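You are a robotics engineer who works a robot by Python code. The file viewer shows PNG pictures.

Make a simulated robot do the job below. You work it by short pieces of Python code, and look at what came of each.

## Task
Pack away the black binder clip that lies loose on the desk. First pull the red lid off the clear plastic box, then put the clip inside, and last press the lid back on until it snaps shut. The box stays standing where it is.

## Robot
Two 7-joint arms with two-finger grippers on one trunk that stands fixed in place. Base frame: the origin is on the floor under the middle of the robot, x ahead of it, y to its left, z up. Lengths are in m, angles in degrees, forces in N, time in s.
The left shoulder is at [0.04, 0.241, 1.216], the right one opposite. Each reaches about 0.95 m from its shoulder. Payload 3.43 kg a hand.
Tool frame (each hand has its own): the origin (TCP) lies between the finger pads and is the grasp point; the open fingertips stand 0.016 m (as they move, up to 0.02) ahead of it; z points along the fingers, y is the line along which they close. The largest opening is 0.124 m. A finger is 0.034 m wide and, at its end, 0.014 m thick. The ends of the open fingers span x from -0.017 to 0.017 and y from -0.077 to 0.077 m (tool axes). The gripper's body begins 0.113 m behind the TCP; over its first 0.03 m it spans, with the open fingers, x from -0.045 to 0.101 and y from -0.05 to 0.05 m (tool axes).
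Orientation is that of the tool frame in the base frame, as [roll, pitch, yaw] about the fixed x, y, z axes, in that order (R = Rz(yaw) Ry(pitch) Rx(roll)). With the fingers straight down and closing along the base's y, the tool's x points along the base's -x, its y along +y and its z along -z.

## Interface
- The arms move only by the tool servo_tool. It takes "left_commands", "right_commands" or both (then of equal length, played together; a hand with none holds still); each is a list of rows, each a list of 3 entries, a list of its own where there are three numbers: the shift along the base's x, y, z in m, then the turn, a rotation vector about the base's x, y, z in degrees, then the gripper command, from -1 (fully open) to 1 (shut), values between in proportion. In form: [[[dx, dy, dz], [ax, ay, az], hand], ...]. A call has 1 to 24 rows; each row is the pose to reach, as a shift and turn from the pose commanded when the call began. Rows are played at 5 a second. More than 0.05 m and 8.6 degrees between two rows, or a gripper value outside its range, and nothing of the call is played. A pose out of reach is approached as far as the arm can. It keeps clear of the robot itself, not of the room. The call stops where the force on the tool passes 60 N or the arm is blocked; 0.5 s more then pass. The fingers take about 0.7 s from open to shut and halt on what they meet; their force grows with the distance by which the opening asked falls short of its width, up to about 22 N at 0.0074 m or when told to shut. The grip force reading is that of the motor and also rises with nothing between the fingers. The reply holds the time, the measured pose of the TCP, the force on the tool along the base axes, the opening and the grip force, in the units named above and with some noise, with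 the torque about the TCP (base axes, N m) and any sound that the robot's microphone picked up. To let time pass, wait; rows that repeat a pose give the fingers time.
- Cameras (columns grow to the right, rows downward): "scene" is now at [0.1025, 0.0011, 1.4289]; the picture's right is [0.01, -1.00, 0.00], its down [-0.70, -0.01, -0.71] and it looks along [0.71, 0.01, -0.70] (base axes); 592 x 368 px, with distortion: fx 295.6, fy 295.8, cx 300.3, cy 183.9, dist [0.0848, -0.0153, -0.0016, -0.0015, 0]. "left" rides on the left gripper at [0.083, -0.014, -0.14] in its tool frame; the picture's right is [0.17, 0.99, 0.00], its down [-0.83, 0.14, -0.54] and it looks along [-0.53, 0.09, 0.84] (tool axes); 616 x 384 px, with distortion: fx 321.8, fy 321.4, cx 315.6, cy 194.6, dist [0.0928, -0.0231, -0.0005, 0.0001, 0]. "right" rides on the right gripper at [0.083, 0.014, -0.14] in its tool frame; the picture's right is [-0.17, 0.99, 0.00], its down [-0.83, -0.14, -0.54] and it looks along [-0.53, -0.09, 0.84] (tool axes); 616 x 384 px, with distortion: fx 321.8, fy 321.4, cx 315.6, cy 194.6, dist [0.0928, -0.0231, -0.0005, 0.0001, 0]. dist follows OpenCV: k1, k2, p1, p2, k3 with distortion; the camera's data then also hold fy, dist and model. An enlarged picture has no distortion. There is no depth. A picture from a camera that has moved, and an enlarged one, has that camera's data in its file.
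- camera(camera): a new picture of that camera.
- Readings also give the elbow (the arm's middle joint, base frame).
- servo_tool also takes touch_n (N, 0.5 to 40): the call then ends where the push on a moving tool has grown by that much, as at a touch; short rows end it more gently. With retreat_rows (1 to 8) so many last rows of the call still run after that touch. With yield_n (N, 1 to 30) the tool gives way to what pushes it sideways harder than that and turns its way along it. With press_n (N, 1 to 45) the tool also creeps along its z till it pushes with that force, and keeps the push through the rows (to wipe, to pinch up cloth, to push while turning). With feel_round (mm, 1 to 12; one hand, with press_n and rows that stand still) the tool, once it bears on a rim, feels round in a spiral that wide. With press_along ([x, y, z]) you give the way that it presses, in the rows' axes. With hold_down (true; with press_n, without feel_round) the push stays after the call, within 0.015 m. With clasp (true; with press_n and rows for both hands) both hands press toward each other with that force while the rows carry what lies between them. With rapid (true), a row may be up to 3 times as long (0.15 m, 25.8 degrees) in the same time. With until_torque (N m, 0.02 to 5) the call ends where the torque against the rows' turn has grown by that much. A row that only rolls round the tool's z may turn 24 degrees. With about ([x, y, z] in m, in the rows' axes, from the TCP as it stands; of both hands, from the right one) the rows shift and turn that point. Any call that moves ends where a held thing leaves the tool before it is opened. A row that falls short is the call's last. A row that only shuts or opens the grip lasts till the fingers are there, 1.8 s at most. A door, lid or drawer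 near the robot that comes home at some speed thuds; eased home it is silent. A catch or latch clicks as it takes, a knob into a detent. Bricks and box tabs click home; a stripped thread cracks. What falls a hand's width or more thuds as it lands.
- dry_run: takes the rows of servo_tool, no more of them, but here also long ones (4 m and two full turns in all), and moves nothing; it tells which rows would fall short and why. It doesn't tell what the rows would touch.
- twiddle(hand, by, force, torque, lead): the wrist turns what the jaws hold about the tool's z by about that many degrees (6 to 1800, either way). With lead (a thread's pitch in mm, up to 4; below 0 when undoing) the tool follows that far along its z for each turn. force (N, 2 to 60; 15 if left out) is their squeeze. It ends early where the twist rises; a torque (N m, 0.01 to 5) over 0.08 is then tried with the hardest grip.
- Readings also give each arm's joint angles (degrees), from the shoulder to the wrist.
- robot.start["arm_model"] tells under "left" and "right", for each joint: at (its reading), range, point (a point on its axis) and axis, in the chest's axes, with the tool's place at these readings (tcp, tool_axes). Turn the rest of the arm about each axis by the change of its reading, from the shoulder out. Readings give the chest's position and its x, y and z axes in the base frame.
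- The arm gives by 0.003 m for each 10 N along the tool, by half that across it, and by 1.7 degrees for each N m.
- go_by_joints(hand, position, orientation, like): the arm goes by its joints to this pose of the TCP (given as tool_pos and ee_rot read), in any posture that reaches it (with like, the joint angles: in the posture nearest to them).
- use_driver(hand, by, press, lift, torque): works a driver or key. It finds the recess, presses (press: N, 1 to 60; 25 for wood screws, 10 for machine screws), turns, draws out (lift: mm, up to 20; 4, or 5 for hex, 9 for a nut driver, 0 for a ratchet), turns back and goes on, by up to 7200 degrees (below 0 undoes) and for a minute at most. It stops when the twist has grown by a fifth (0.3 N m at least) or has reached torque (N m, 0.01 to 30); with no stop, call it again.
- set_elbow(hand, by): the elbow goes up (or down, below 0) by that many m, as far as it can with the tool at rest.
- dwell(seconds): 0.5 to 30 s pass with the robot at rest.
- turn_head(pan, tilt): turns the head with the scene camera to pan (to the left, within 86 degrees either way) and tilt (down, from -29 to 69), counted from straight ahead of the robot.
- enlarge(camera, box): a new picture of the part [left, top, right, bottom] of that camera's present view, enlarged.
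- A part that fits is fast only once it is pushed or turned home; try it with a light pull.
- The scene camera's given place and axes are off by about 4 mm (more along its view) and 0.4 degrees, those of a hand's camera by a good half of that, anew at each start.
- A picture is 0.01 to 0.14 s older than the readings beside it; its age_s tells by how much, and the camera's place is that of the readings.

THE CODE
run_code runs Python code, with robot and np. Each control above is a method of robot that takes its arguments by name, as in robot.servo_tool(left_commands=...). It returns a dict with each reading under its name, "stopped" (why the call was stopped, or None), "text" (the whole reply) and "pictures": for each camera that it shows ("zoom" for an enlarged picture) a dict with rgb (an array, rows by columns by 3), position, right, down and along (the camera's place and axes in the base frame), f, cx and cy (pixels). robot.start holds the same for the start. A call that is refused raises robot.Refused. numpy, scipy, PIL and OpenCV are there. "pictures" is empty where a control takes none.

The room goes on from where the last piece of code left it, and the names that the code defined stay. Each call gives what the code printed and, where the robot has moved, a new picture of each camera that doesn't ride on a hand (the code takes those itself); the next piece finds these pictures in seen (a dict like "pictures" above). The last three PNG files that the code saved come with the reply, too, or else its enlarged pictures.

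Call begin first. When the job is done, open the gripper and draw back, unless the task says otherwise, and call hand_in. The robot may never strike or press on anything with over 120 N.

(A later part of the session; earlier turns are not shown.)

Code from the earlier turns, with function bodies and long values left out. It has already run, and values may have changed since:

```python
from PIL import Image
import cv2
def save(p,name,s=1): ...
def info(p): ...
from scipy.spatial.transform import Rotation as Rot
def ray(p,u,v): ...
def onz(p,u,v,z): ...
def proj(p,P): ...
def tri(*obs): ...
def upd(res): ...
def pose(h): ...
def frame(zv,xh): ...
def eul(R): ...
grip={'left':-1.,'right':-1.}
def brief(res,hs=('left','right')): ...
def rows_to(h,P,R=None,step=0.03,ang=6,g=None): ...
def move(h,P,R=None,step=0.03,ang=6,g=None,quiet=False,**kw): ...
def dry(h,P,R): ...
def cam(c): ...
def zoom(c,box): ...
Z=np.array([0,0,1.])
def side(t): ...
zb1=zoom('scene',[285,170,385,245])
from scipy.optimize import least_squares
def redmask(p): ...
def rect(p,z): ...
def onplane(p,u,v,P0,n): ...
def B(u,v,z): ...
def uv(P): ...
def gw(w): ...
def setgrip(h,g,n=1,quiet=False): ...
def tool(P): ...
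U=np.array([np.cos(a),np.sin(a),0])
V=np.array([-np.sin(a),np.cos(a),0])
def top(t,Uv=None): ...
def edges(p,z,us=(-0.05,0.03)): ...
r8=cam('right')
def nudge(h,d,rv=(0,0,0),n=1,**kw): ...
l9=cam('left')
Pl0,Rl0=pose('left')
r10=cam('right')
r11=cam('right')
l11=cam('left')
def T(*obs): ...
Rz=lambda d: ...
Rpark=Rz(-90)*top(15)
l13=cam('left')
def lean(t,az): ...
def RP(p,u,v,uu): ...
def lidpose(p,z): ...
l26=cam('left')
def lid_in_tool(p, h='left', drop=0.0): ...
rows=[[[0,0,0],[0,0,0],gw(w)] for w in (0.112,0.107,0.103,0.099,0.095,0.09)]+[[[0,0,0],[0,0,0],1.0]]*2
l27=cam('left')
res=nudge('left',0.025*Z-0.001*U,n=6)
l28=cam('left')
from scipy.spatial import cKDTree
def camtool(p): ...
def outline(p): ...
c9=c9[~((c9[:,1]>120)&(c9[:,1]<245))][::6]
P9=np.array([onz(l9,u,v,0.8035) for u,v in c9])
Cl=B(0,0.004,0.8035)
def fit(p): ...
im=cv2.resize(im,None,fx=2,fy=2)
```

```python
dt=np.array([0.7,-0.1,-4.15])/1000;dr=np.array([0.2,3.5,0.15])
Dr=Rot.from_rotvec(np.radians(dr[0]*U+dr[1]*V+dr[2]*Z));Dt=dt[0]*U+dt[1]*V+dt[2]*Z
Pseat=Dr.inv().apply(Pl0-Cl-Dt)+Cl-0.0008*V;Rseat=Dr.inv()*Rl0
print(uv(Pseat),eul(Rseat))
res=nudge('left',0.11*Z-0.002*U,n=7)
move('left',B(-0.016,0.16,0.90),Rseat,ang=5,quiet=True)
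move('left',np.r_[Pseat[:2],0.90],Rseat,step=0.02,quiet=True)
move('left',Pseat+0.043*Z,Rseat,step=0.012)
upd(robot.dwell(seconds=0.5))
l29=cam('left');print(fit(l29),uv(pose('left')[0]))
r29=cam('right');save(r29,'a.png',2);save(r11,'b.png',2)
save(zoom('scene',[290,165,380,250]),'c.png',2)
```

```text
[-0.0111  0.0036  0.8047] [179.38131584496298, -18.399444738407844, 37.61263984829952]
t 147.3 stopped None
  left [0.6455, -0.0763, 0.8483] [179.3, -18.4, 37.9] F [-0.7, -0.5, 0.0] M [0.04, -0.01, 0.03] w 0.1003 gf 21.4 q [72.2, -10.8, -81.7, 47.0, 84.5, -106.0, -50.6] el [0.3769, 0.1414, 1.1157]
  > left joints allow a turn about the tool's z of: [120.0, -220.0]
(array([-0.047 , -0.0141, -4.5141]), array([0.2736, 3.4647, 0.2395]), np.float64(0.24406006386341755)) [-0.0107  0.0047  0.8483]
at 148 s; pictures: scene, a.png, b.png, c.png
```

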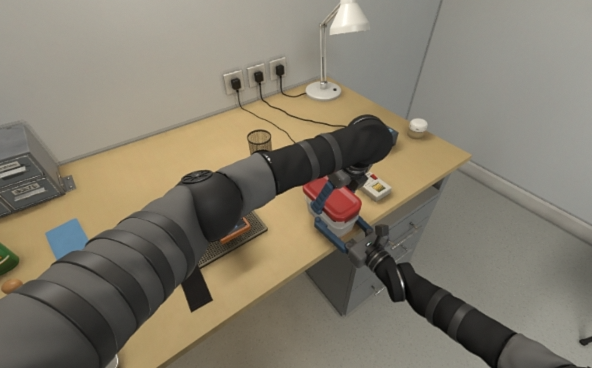

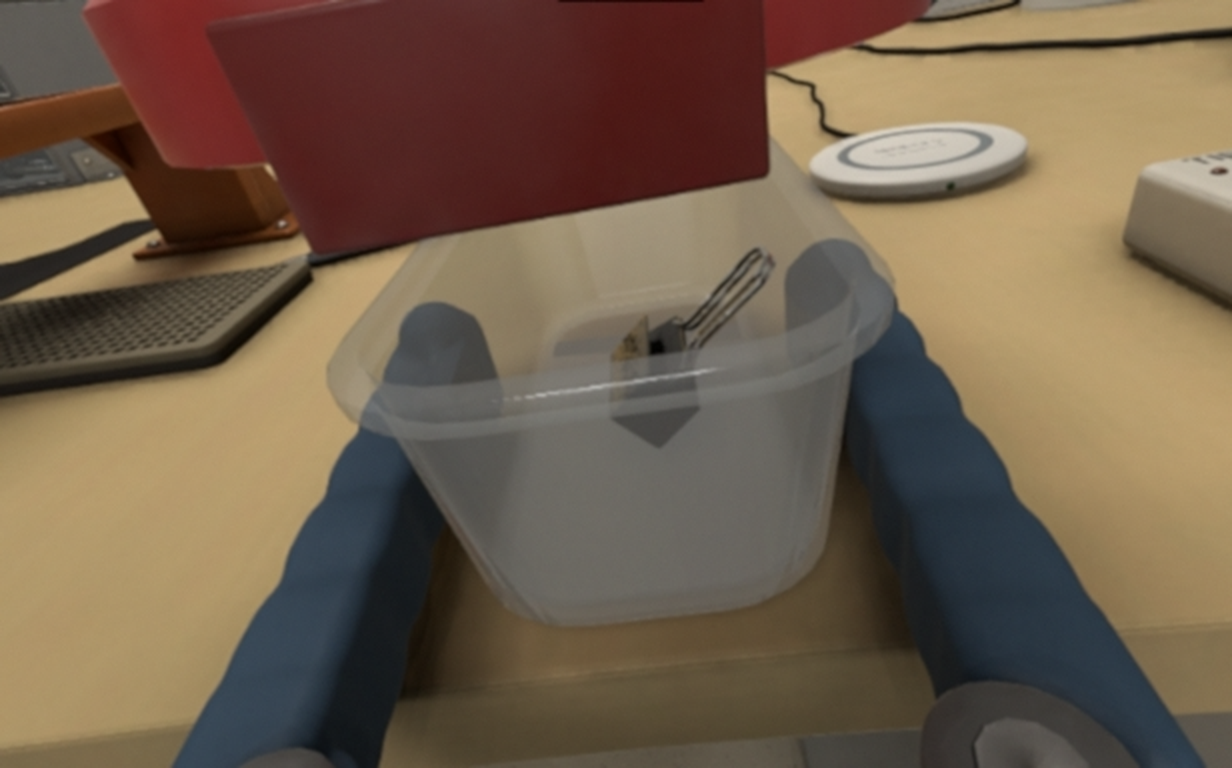

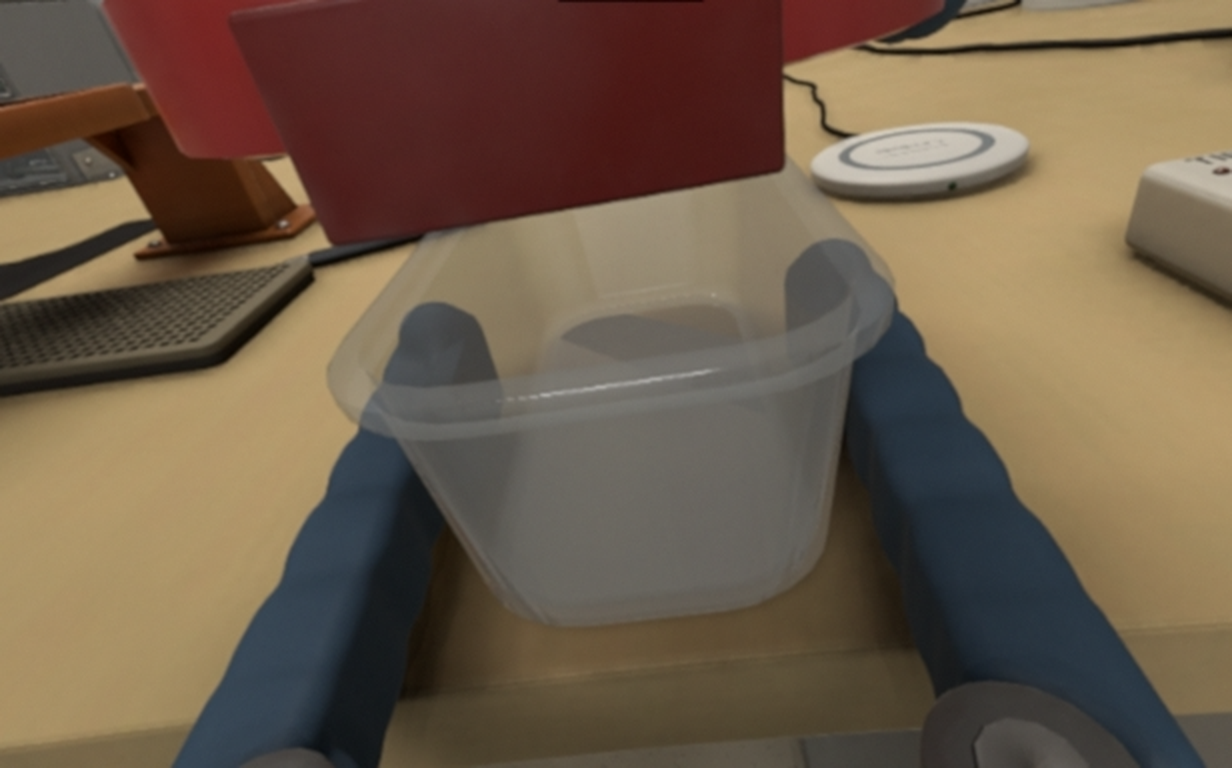

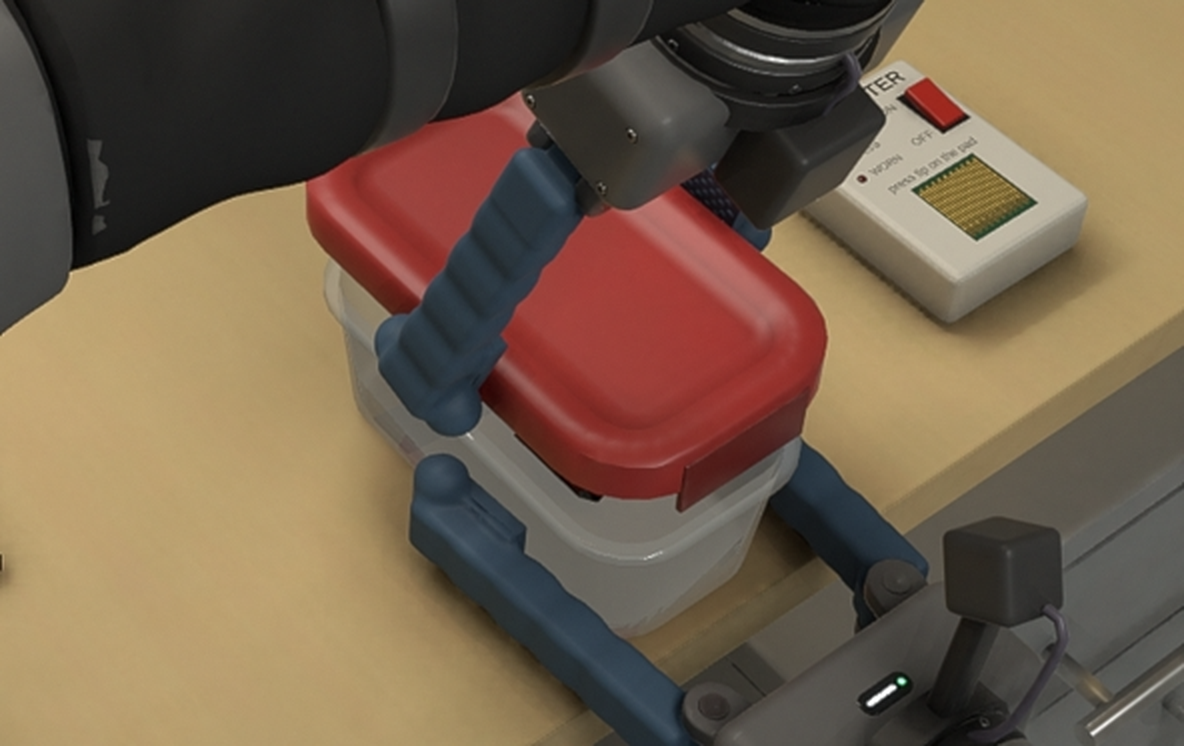

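```python
res=nudge('left',-0.002*V-0.024*Z+0.0003*U,n=8,touch_n=2.5);brief(res)
upd(robot.dwell(seconds=0.5))
r30=cam('right');print(uv(pose('left')[0]))
FL=np.array([onplane(r8,u/2,v/2,B(-0.0875,0,0),U) for u,v in [(398,413),(792,355),(448,536),(797,490)]]);print([uv(x) for x in FL])
c8=outline(r8);far=c8[(c8[:,1]<78)&(c8[:,0]>228)&(c8[:,0]<392)][::10]
FAR=np.array([onz(r8,u,v,0.8075) for u,v in far]);print(uv(FAR.mean(0)))
def overlay(p,dz,name):
    im=cv2.resize(np.asarray(p['rgb']).astype(np.uint8),None,fx=2,fy=2,interpolation=cv2.INTER_CUBIC)
    for u,v in proj(r8,FL+dz*Z): cv2.drawMarker(im,(int(round(2*u)),int(round(2*v))),(0,255,0),cv2.MARKER_CROSS,14,1)
    for u,v in proj(r8,FAR+dz*Z): cv2.circle(im,(int(round(2*u+.5)),int(round(2*v+.5))),1,(0,255,255),-1)
    Image.fromarray(im).save(name)
overlay(r30,pose('left')[0][2]-Pseat[2]-0.0009,'a.png');overlay(r10,0.0125,'b.png')
save(zoom('scene',[290,175,380,250]),'c.png',2)
```

```text
t 149.9 stopped None
  left [0.6461, -0.0795, 0.8233] [179.2, -18.4, 37.8] F [-0.5, -0.1, -0.4] M [0.01, -0.02, 0.01] w 0.1003 gf 21.7 q [70.6, -12.5, -82.4, 43.1, 81.7, -102.0, -53.3] el [0.373, 0.1337, 1.1044]
  right [0.6441, -0.0792, 0.764] [13.3, -89.6, -156.5] F [0.1, -0.4, -0.6] M [-0.04, 0.01, -0.01] w 0.08 gf 21.8 q [24.5, 26.8, -56.3, 69.2, -138.3, -27.3, 10.2] el [0.1956, -0.3833, 0.9159]
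  > left joints allow a turn about the tool's z of: [110.0, -230.0]
[-0.0121  0.0018  0.8232]
[array([-0.0875,  0.0265,  0.8034]), array([-0.0875, -0.022 ,  0.8035]), array([-0.0875,  0.027 ,  0.7822]), array([-0.0875, -0.0219,  0.7824])]
[ 0.0725 -0.0009  0.8075]
at 150 s; pictures: scene, a.png, b.png, c.png
```

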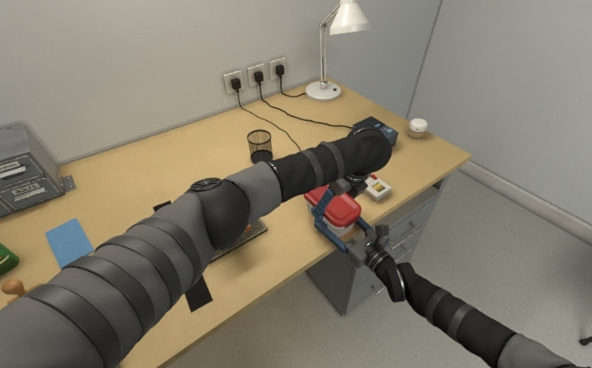

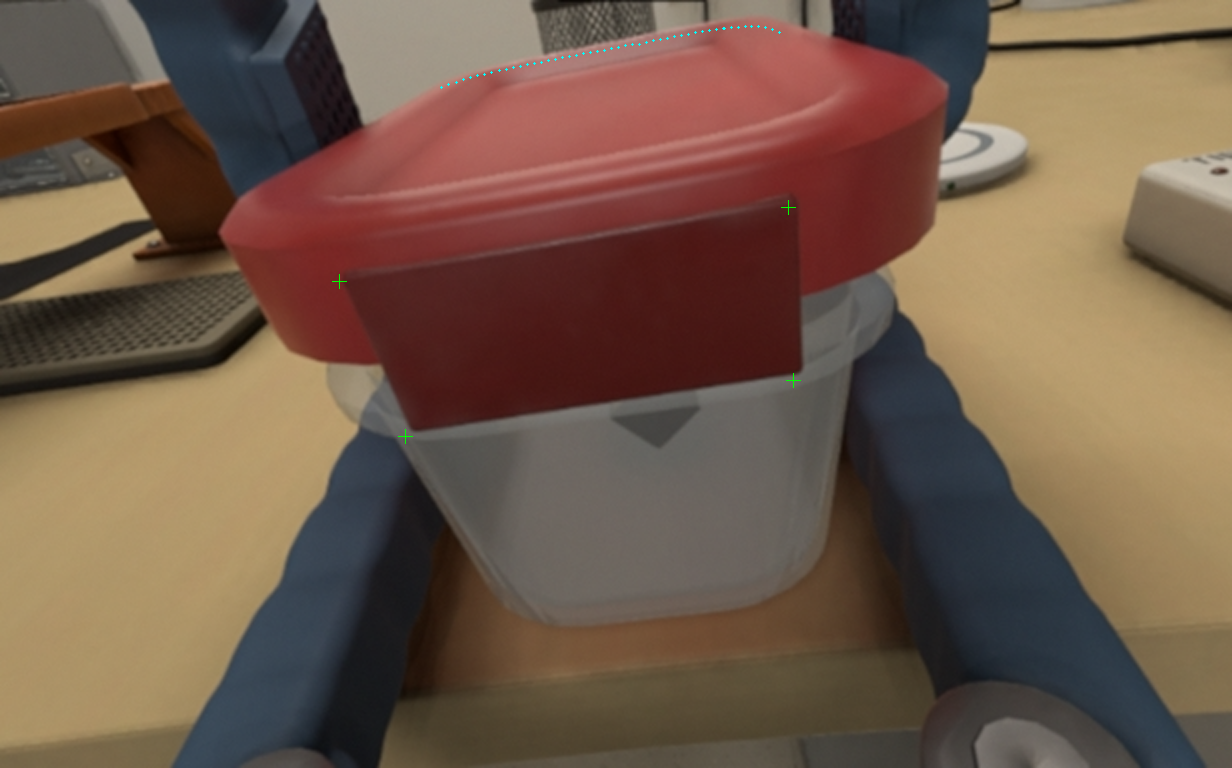

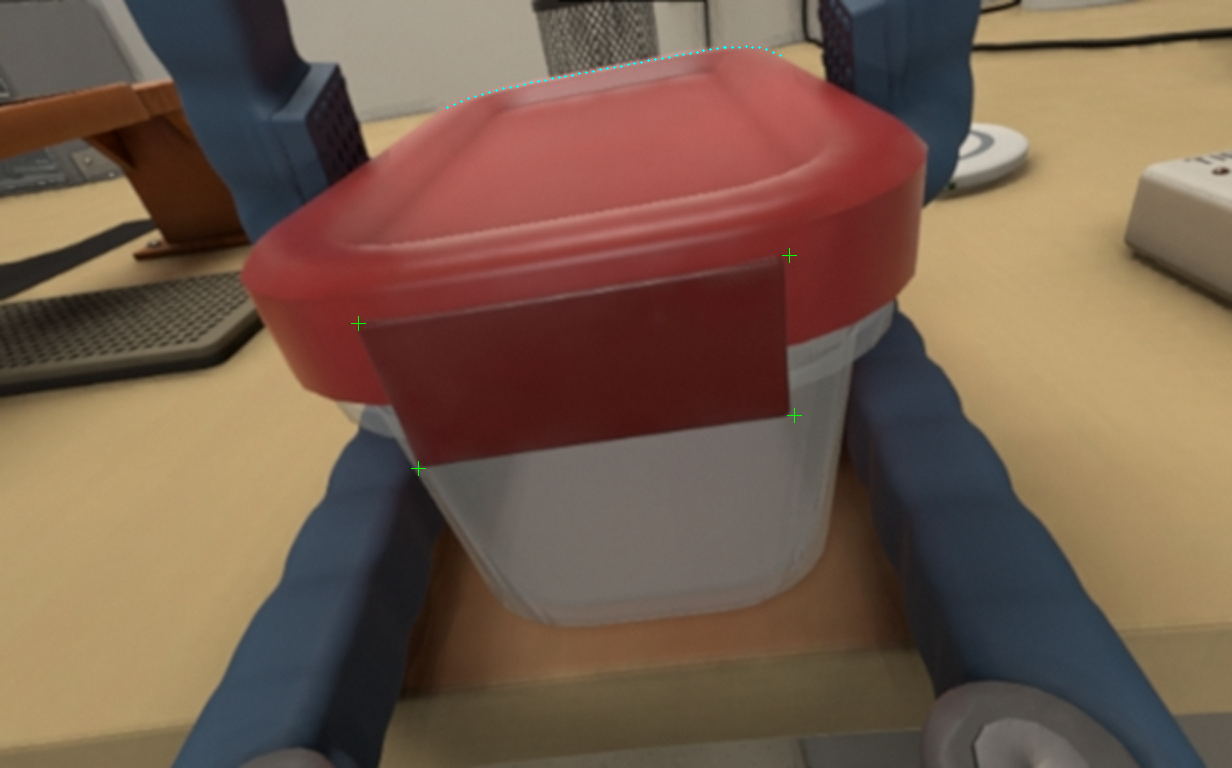

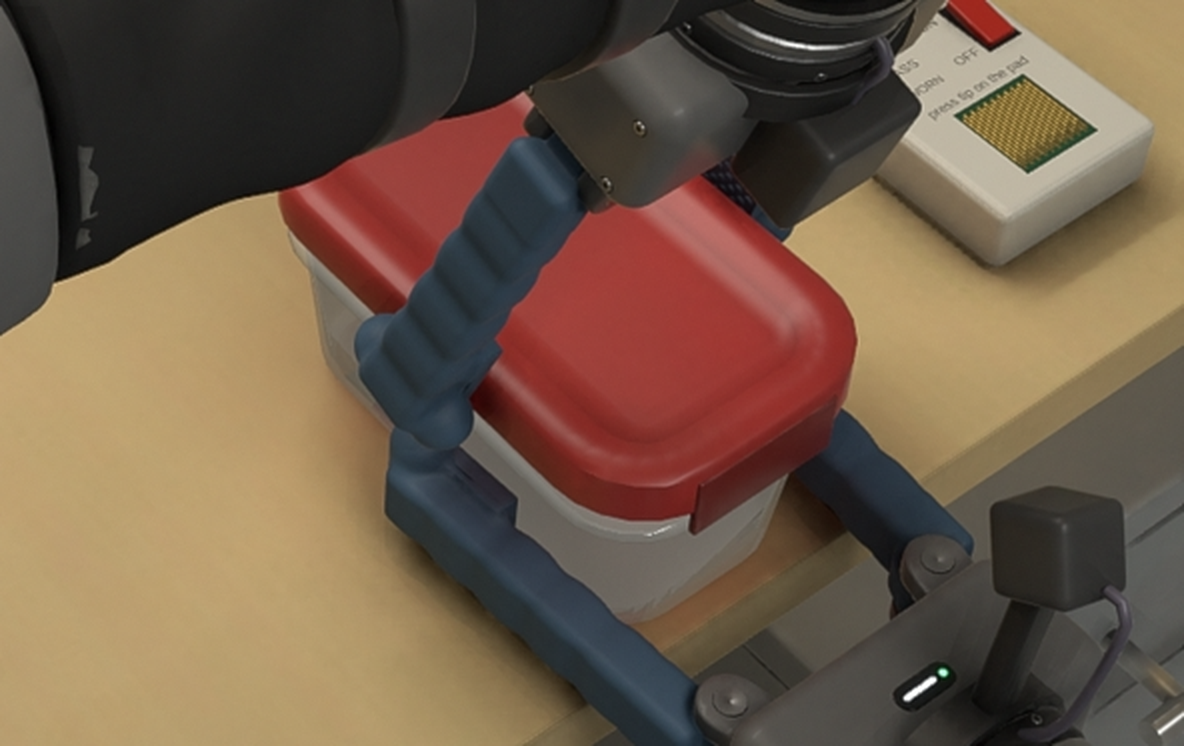

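```python
res=nudge('left',0.0011*V-0.003*Z,n=2,touch_n=3);brief(res,('left',))
res=nudge('left',-0.018*Z,n=16,touch_n=3);brief(res)
res=upd(robot.dwell(seconds=0.5));brief(res)
r31=cam('right');print(uv(pose('left')[0]))
overlay(r31,0,'a.png')
l31=cam('left');print(fit(l31))
save(zoom('scene',[290,175,380,250]),'b.png',2)
```

```text
t 151.6 stopped None
  left [0.645, -0.0763, 0.8209] [179.6, -18.0, 37.7] F [-0.1, -1.1, 0.0] M [0.0, 0.03, 0.01] w 0.1003 gf 21.7 q [70.3, -12.3, -82.3, 43.0, 81.9, -102.0, -53.6] el [0.3689, 0.1332, 1.1015]
  > left joints allow a turn about the tool's z of: [110.0, -230.0]
t 155.6 stopped stopped in row 16 (left hand): the force on the tool changed by as much as was asked; the commanded pose now lies on the row's line, as far along as the tool got
  left [0.6454, -0.0776, 0.8067] [179.6, -18.1, 37.5] F [0.7, -0.4, 1.9] M [0.05, -0.02, -0.05] w 0.1003 gf 21.6 q [69.2, -13.6, -82.8, 40.1, 80.0, -99.4, -55.5] el [0.365, 0.125, 1.0958]
  right [0.644, -0.0792, 0.764] [17.8, -89.6, -160.7] F [0.1, 0.0, 0.5] M [-0.01, -0.03, 0.02] w 0.08 gf 21.9 q [24.5, 26.8, -56.3, 69.2, -138.3, -27.3, 10.2] el [0.1956, -0.3833, 0.9159]
  > left joints allow a turn about the tool's z of: [110.0, -230.0]
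  > stopped in row 16 (left hand): the force on the tool changed by as much as was asked; the commanded pose now lies on the row's line, as far along as the tool got
t 156.1 stopped None
  left [0.6454, -0.0776, 0.8066] [179.6, -18.1, 37.5] F [1.0, -0.5, -0.2] M [0.07, -0.04, 0.0] w 0.1003 gf 21.1 q [69.2, -13.6, -82.8, 40.1, 80.0, -99.4, -55.5] el [0.365, 0.125, 1.0958]
  right [0.644, -0.0792, 0.764] [17.3, -89.6, -160.3] F [-1.3, -0.5, 1.2] M [-0.02, -0.03, 0.02] w 0.08 gf 21.6 q [24.5, 26.8, -56.3, 69.2, -138.3, -27.3, 10.2] el [0.1956, -0.3833, 0.9159]
[-0.0114  0.0037  0.8066]
(array([-0.0438,  0.1175, -4.2853]), array([0.0336, 3.483 , 0.141 ]), np.float64(0.2636383721976294))
at 156 s; pictures: scene, a.png, b.png
```

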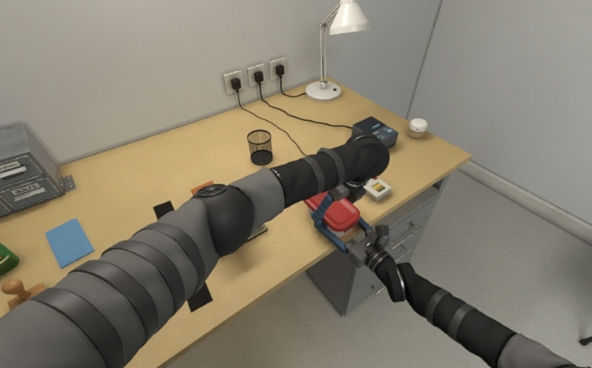

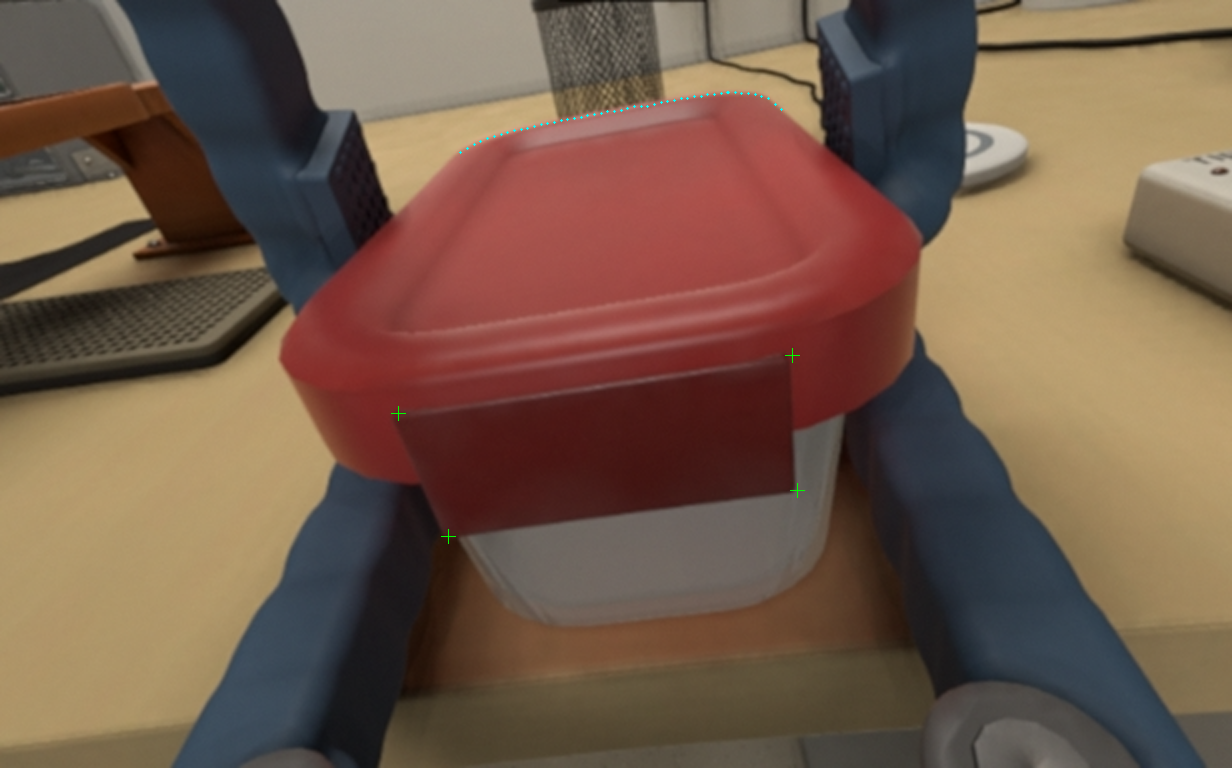

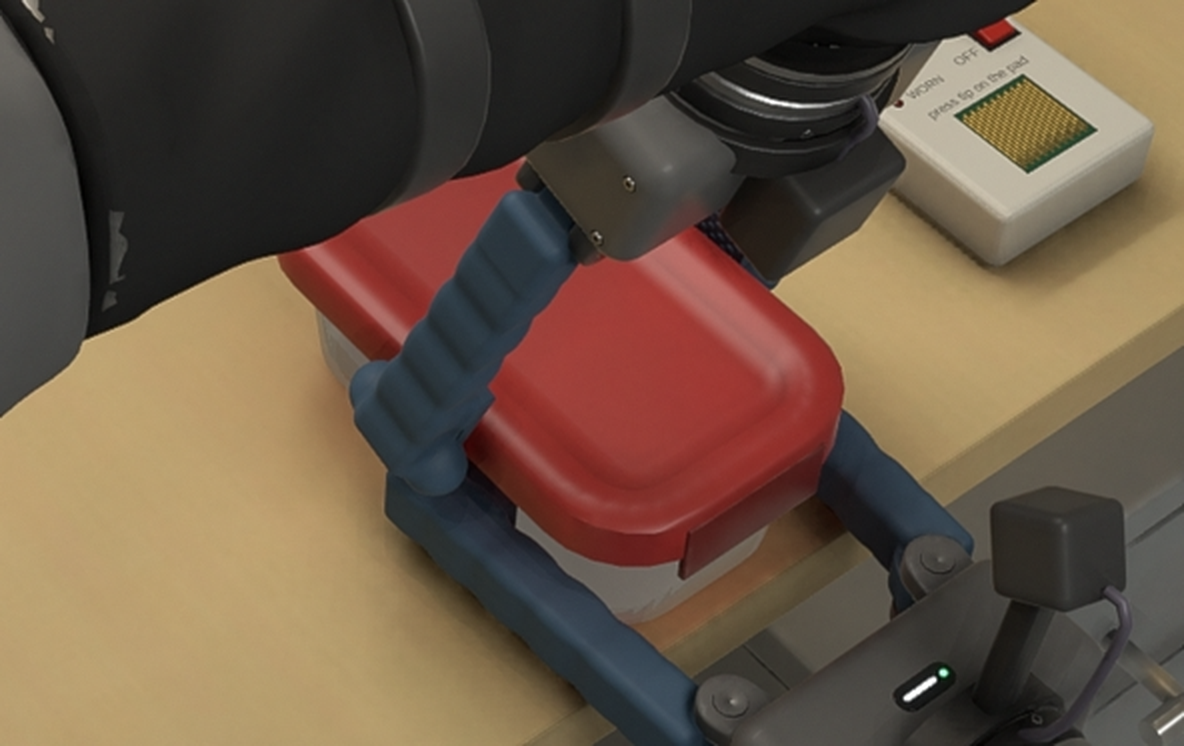

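```python
rows=[[[0,0,0],[0,0,0],gw(w)] for w in (0.094,0.098,0.102,0.106,0.112,0.118,0.118)]
grip['left']=gw(0.118)
res=upd(robot.servo_tool(left_commands=rows));brief(res)
res=nudge('left',0.045*Z,n=5);brief(res,('left',))
overlay(cam('right'),0,'a.png')
res=setgrip('left',gw(0.03),4,quiet=True)
Rp=top(12)
dry('left',B(0.005,0.0036,0.81),Rp)
move('left',B(0.005,0.0036,0.838),Rp,step=0.01,ang=2)
save(cam('left'),'b.png',2);save(cam('right'),'c.png',2)
```

```text
t 158.0 stopped None
  left [0.6444, -0.0791, 0.8052] [179.6, -18.1, 37.5] F [0.8, -0.1, -0.9] M [-0.01, -0.01, 0.0] w 0.1184 gf 0.1 q [69.1, -13.8, -82.7, 39.8, 79.9, -99.3, -55.7] el [0.3678, 0.1249, 1.0956]
  right [0.6441, -0.0791, 0.764] [13.9, -89.5, -156.7] F [-0.2, -0.3, 0.5] M [-0.02, -0.02, 0.01] w 0.08 gf 21.7 q [24.5, 26.8, -56.3, 69.2, -138.3, -27.3, 10.2] el [0.1987, -0.383, 0.9143]
  > left joints allow a turn about the tool's z of: [110.0, -230.0]
  > heard: snap
t 159.5 stopped None
  left [0.6444, -0.0778, 0.851] [179.4, -18.1, 37.6] F [1.1, 0.1, 0.0] M [-0.04, 0.0, 0.03] w 0.1184 gf 0.1 q [71.9, -11.3, -80.1, 46.5, 83.9, -106.9, -51.0] el [0.3763, 0.1375, 1.1119]
  > left joints allow a turn about the tool's z of: [120.0, -220.0]
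every row is in reach
t 162.6 stopped None
  left [0.6575, -0.0668, 0.837] [179.9, -11.9, 37.5] F [-0.1, 0.2, 0.9] M [0.0, -0.01, -0.01] w 0.0297 gf 0.0 q [72.0, -13.5, -76.7, 35.1, 85.5, -101.7, -62.3] el [0.3745, 0.1236, 1.1159]
  > left joints allow a turn about the tool's z of: [110.0, -230.0]
at 163 s; pictures: scene, a.png, b.png, c.png
```

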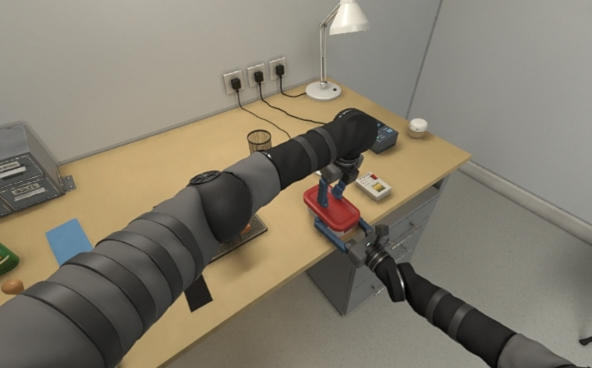

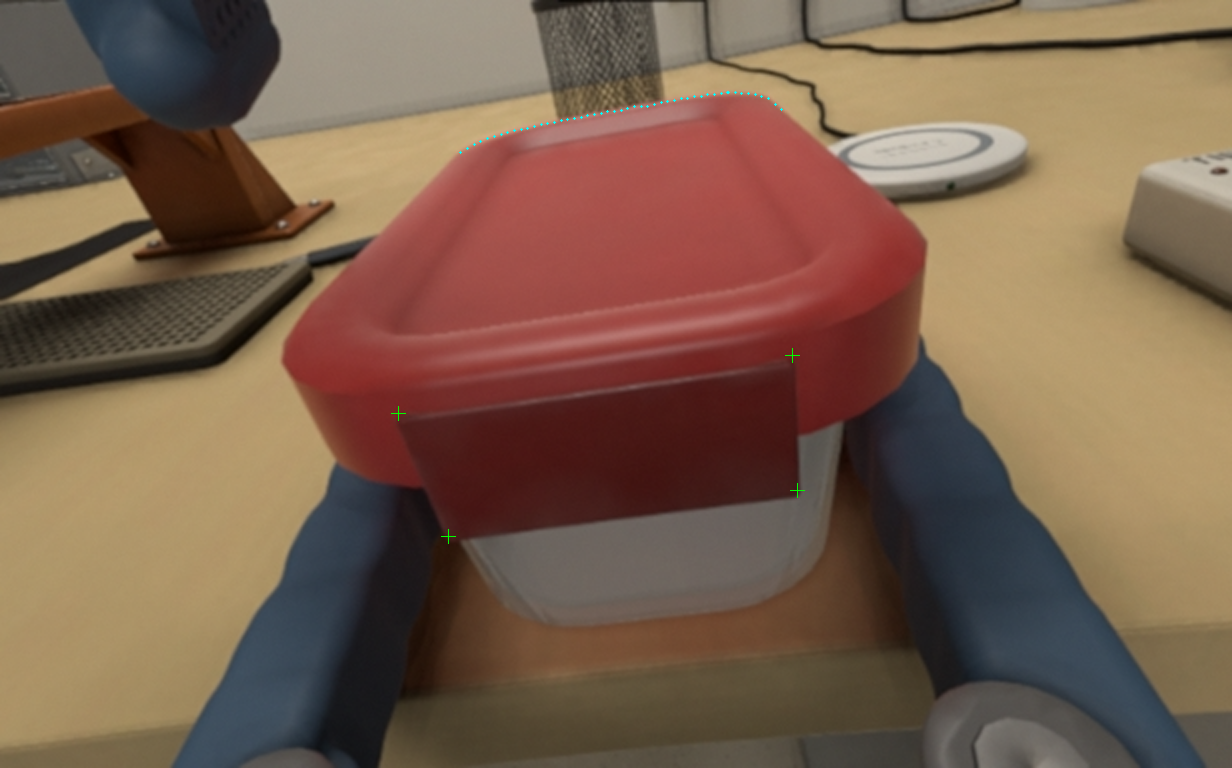

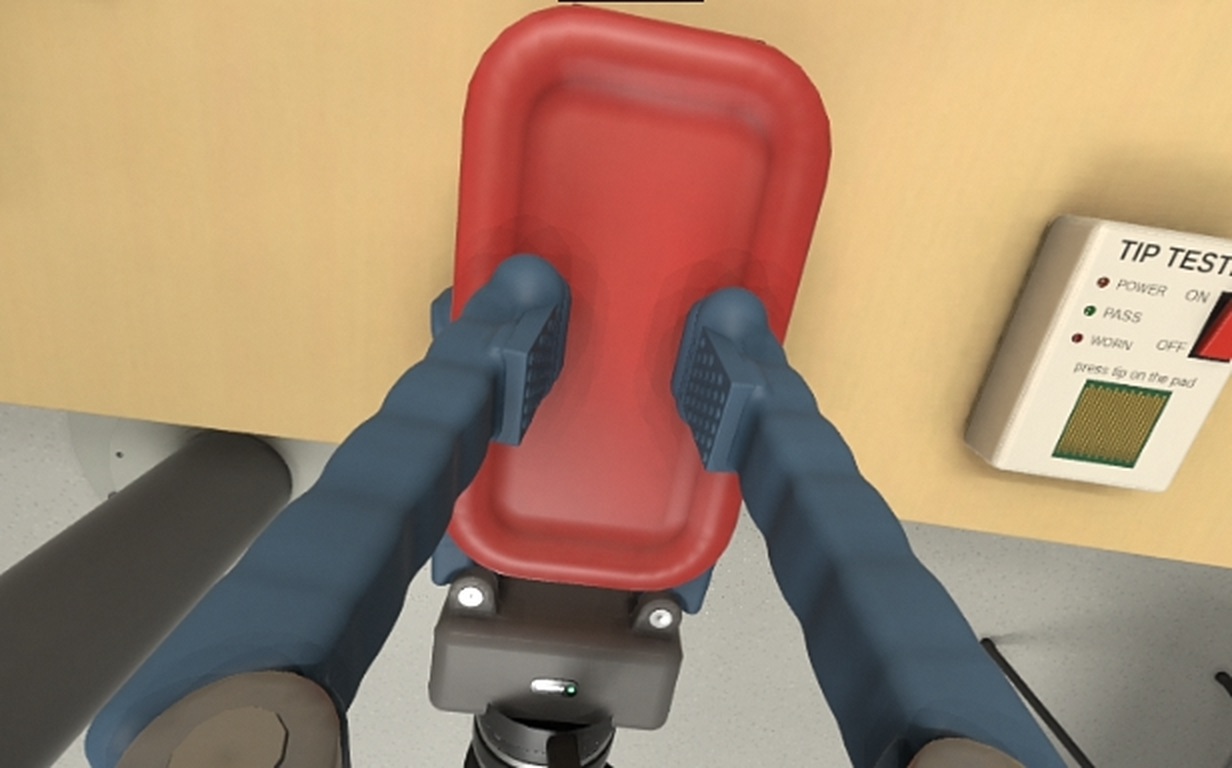

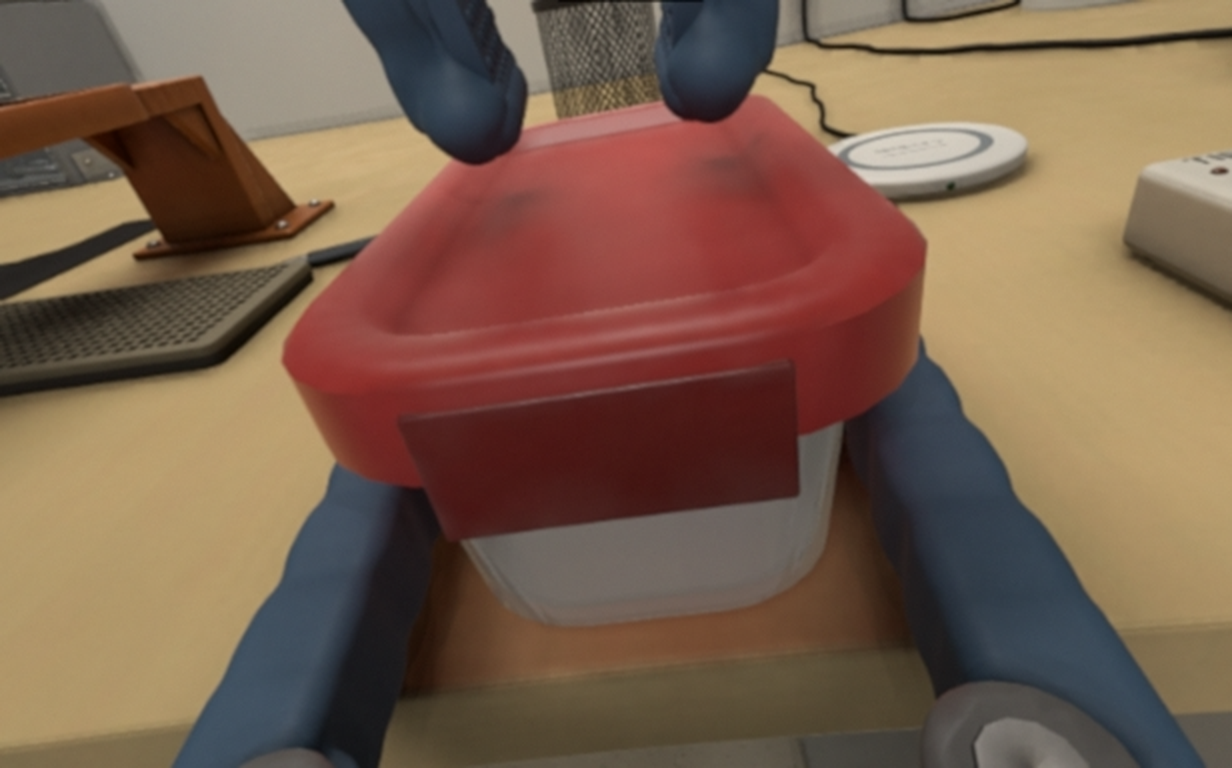

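```python
res=nudge('left',-0.018*Z,n=12,touch_n=4);brief(res)
res=nudge('left',-0.010*Z,n=12,touch_n=18);brief(res)
res=upd(robot.dwell(seconds=0.6));brief(res)
overlay(cam('right'),0,'a.png')
res=nudge('left',0.008*Z,n=4);brief(res)
res=nudge('left',0.04*Z,n=3);brief(res,('left',))
r32=cam('right');overlay(r32,0,'b.png')
```

```text
t 165.5 stopped stopped in row 12 (left hand): the force on the tool changed by as much as was asked; the commanded pose now lies on the row's line, as far along as the tool got
  left [0.6594, -0.0679, 0.8246] [179.9, -11.9, 37.5] F [0.6, -0.1, 0.2] M [-0.01, 0.0, -0.01] w 0.0297 gf 0.1 q [71.2, -14.3, -76.8, 33.1, 84.1, -99.8, -63.8] el [0.3717, 0.1193, 1.1107]
  right [0.6439, -0.0792, 0.764] [13.4, -89.5, -156.7] F [-0.7, 0.7, 1.2] M [0.02, 0.01, -0.01] w 0.08 gf 22.1 q [24.5, 26.8, -56.3, 69.2, -138.3, -27.3, 10.2] el [0.195, -0.3821, 0.9128]
  > left joints allow a turn about the tool's z of: [100.0, -230.0]
  > stopped in row 12 (left hand): the force on the tool changed by as much as was asked; the commanded pose now lies on the row's line, as far along as the tool got
t 168.3 stopped stopped in row 12 (left hand): the force on the tool changed by as much as was asked; the commanded pose now lies on the row's line, as far along as the tool got
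  left [0.6584, -0.0686, 0.8243] [-179.8, -11.9, 37.5] F [-1.1, 0.8, 2.7] M [0.01, 0.09, -0.01] w 0.0297 gf 0.0 q [71.2, -14.6, -76.5, 32.5, 83.9, -99.9, -64.2] el [0.3733, 0.1173, 1.1116]
  right [0.644, -0.0795, 0.764] [11.7, -89.5, -154.8] F [-0.7, -0.1, 0.1] M [0.05, -0.01, -0.01] w 0.08 gf 21.3 q [24.5, 26.8, -56.3, 69.1, -138.2, -27.4, 10.3] el [0.1956, -0.3805, 0.9156]
  > left joints allow a turn about the tool's z of: [100.0, -240.0]
  > stopped in row 12 (left hand): the force on the tool changed by as much as was asked; the commanded pose now lies on the row's line, as far along as the tool got
t 168.9 stopped None
  left [0.6588, -0.0687, 0.8242] [-179.8, -11.9, 37.4] F [-1.9, 1.8, 3.8] M [-0.03, 0.06, -0.02] w 0.0297 gf 0.2 q [71.2, -14.9, -76.5, 32.0, 83.9, -99.7, -64.6] el [0.3702, 0.1217, 1.1122]
  right [0.6443, -0.0795, 0.764] [11.1, -89.5, -154.2] F [0.8, -1.4, -0.3] M [0.0, -0.03, -0.02] w 0.08 gf 21.0 q [24.5, 26.8, -56.3, 69.0, -138.2, -27.5, 10.3] el [0.1956, -0.3805, 0.9156]
t 169.9 stopped None
  left [0.6589, -0.069, 0.8304] [-179.9, -12.0, 37.5] F [-0.1, -0.8, -0.4] M [-0.01, 0.04, -0.02] w 0.0297 gf 0.0 q [71.6, -14.2, -76.1, 33.6, 84.3, -101.0, -63.5] el [0.375, 0.1232, 1.1139]
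  right [0.6442, -0.0792, 0.764] [12.4, -89.5, -155.5] F [-0.2, 0.4, 0.4] M [0.02, -0.03, -0.04] w 0.08 gf 21.4 q [24.5, 26.7, -56.3, 69.1, -138.2, -27.4, 10.3] el [0.1956, -0.3805, 0.9156]
  > left joints allow a turn about the tool's z of: [110.0, -230.0]
t 170.9 stopped None
  left [0.6591, -0.0676, 0.8716] [-179.9, -12.0, 37.5] F [0.3, 0.6, -0.1] M [-0.01, 0.03, 0.02] w 0.0297 gf 0.0 q [74.0, -12.2, -73.8, 38.9, 87.7, -107.9, -59.0] el [0.381, 0.1303, 1.1283]
  > left joints allow a turn about the tool's z of: [110.0, -230.0]
at 171 s; pictures: scene, a.png, b.png
```

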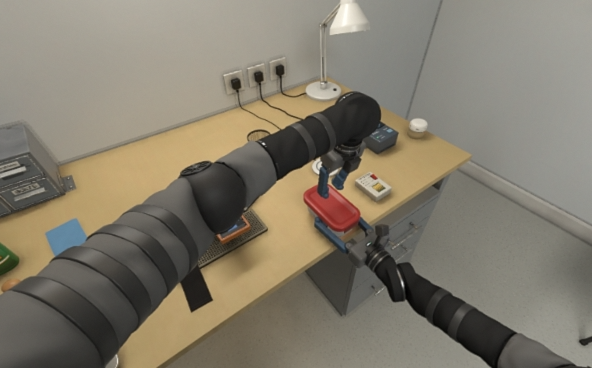

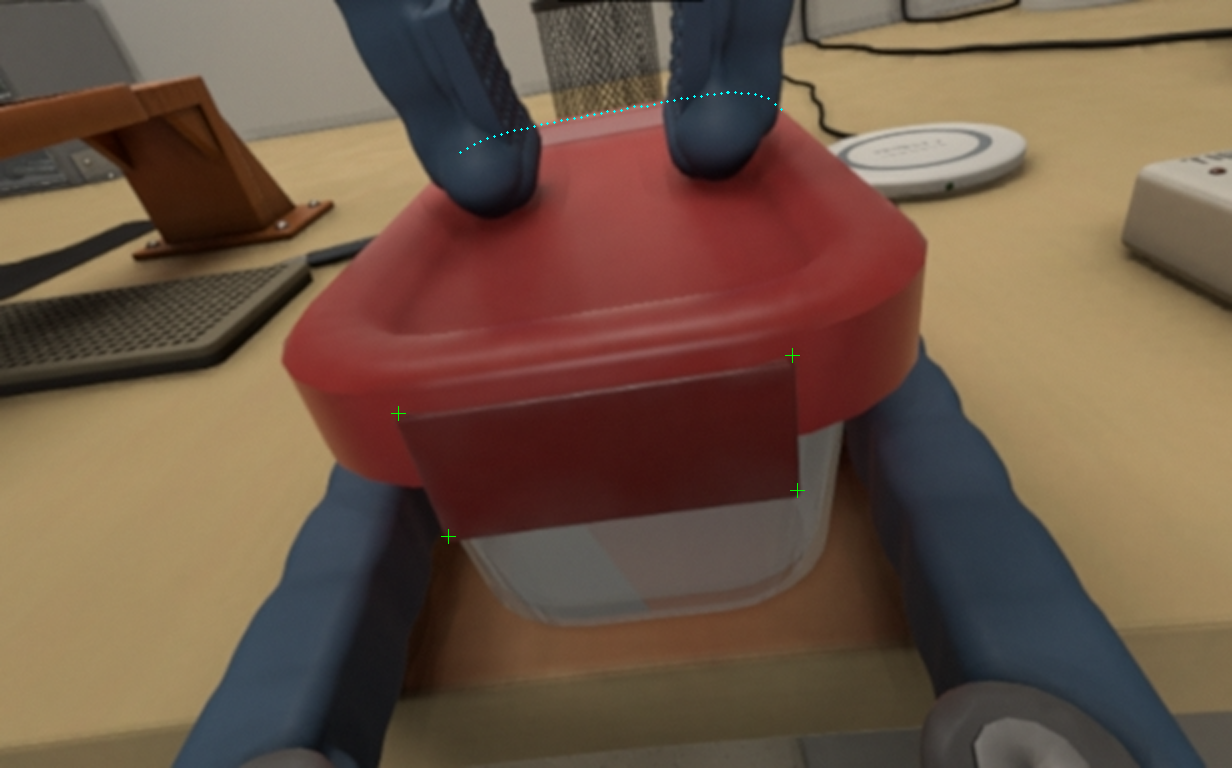

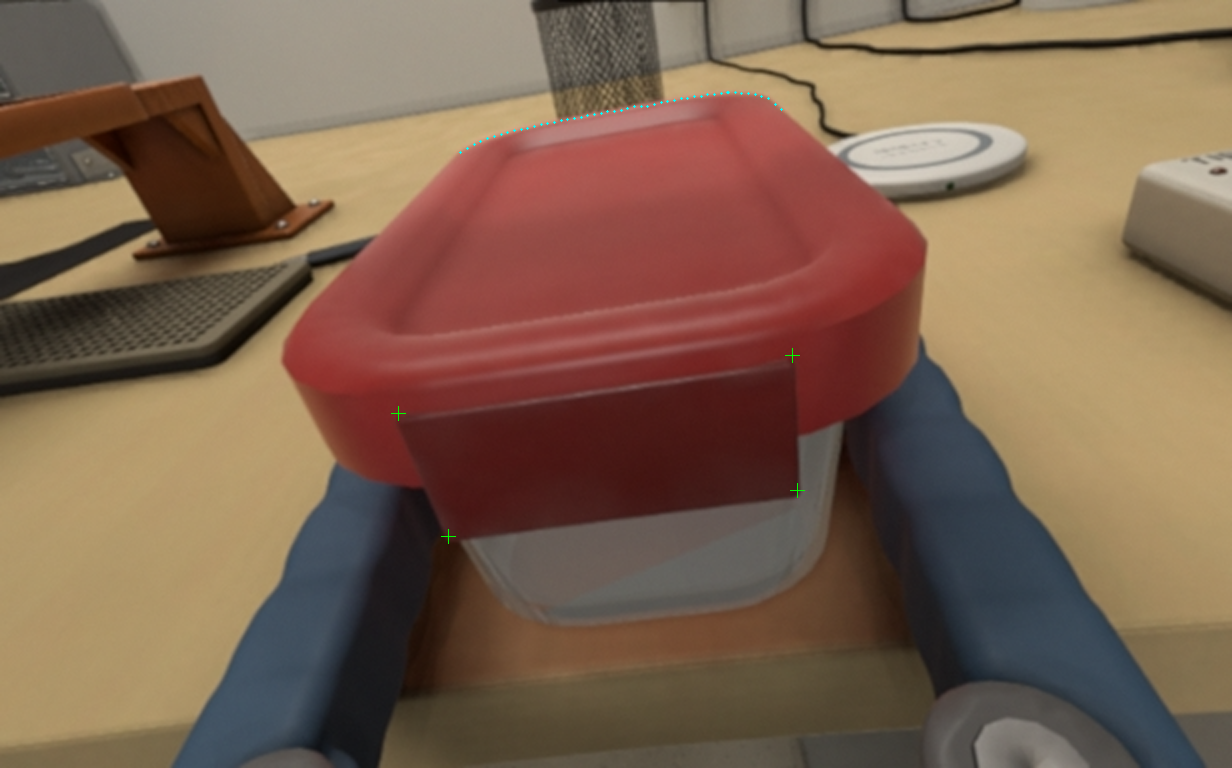

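```python
res=move('left',B(-0.02,0.08,1.02),top(8),g=-1.0)
rows=[[[0,0,0],[0,0,0],gw(w)] for w in (0.073,0.077,0.080,0.084,0.09,0.098,0.108,0.116,0.116)]
grip['right']=gw(0.116)
res=upd(robot.servo_tool(right_commands=rows));brief(res,('right',))
res=nudge('right',-0.09*U+0.002*Z,n=9,touch_n=4);brief(res,('right',))
zr_f=zoom('right',[190,20,440,220]);save(zr_f,'a.png',2)
res=nudge('right',-0.06*U+0.05*Z,n=4);brief(res,('right',))
res=move('left',[0.52,0.26,1.05],top(0),g=-1.0)
res=setgrip('right',-1.0,2)
res=upd(robot.dwell(seconds=2));brief(res)
zf=zoom('scene',[285,170,385,245]);save(zf,'b.png',2)
zf2=zoom('scene',[130,110,430,300]);save(zf2,'c.png',2)
print(rect(zf,0.803),rect(zb1,0.803))
```

```text
t 172.9 stopped None
  left [0.5892, -0.023, 1.023] [179.6, -7.9, 37.3] F [-0.8, -0.3, -0.5] M [0.0, 0.0, -0.04] w 0.124 gf 0.1 q [84.9, 5.2, -73.7, 74.0, 121.6, -133.2, -28.8] el [0.4094, 0.2458, 1.1916]
  > left joints allow a turn about the tool's z of: [160.0, -240.0]
t 176.1 stopped None
  right [0.6442, -0.0795, 0.7639] [17.7, -89.6, -160.8] F [0.0, 0.5, -0.8] M [0.0, 0.01, -0.03] w 0.1155 gf 0.1 q [24.5, 26.8, -56.3, 69.1, -138.2, -27.3, 10.2] el [0.1956, -0.3805, 0.9156]
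  > right joints allow a turn about the tool's z of: [170.0, -200.0]
t 180.2 stopped None
  right [0.573, -0.1339, 0.7647] [23.7, -89.6, -167.1] F [0.1, -0.2, -0.2] M [0.01, -0.01, -0.03] w 0.1155 gf 0.0 q [13.9, 37.2, -52.4, 82.9, -135.1, -28.6, 6.5] el [0.1311, -0.4429, 0.9202]
  > right joints allow a turn about the tool's z of: [180.0, -190.0]
t 181.5 stopped None
  right [0.525, -0.1701, 0.8149] [20.7, -89.7, -163.7] F [0.3, -0.3, 0.5] M [-0.01, -0.03, 0.01] w 0.1155 gf 0.0 q [3.2, 46.3, -43.2, 99.2, -133.6, -23.1, 2.2] el [0.0778, -0.4915, 0.9478]
  > right joints allow a turn about the tool's z of: [180.0, -190.0]
t 184.0 stopped None
  left [0.5211, 0.2616, 1.0487] [-179.7, -0.2, 37.5] F [-0.2, -0.4, -0.8] M [-0.01, 0.01, 0.0] w 0.124 gf 0.2 q [83.5, 48.4, -68.7, 102.4, 140.6, -136.7, -37.9] el [0.305, 0.4949, 1.1986]
  > left joints allow a turn about the tool's z of: [150.0, -250.0]
t 185.0 stopped None
  right [0.525, -0.1698, 0.8149] [18.0, -89.6, -160.9] F [-0.4, -0.2, 0.5] M [-0.01, -0.01, 0.01] w 0.1236 gf 0.0 q [3.3, 46.3, -43.3, 99.1, -133.6, -23.4, 2.3] el [0.0778, -0.4915, 0.9478]
  > right joints allow a turn about the tool's z of: [180.0, -190.0]
t 187.0 stopped None
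  left [0.521, 0.2616, 1.0486] [-179.6, -0.2, 37.5] F [-0.5, 0.2, -1.1] M [0.01, -0.02, 0.01] w 0.124 gf 0.1 q [83.6, 48.3, -68.8, 102.4, 140.7, -136.8, -37.8] el [0.3043, 0.4955, 1.2011]
  right [0.525, -0.1699, 0.8149] [18.8, -89.6, -161.8] F [0.9, -0.3, -0.2] M [0.02, 0.0, -0.01] w 0.1236 gf 0.1 q [3.3, 46.3, -43.3, 99.1, -133.6, -23.4, 2.3] el [0.0778, -0.4915, 0.9478]
[650.3 -77.9 179.6 104.5  37.3] [650.  -76.3 179.8 104.5  37.1]
at 187 s; pictures: scene, a.png, b.png, c.png
```

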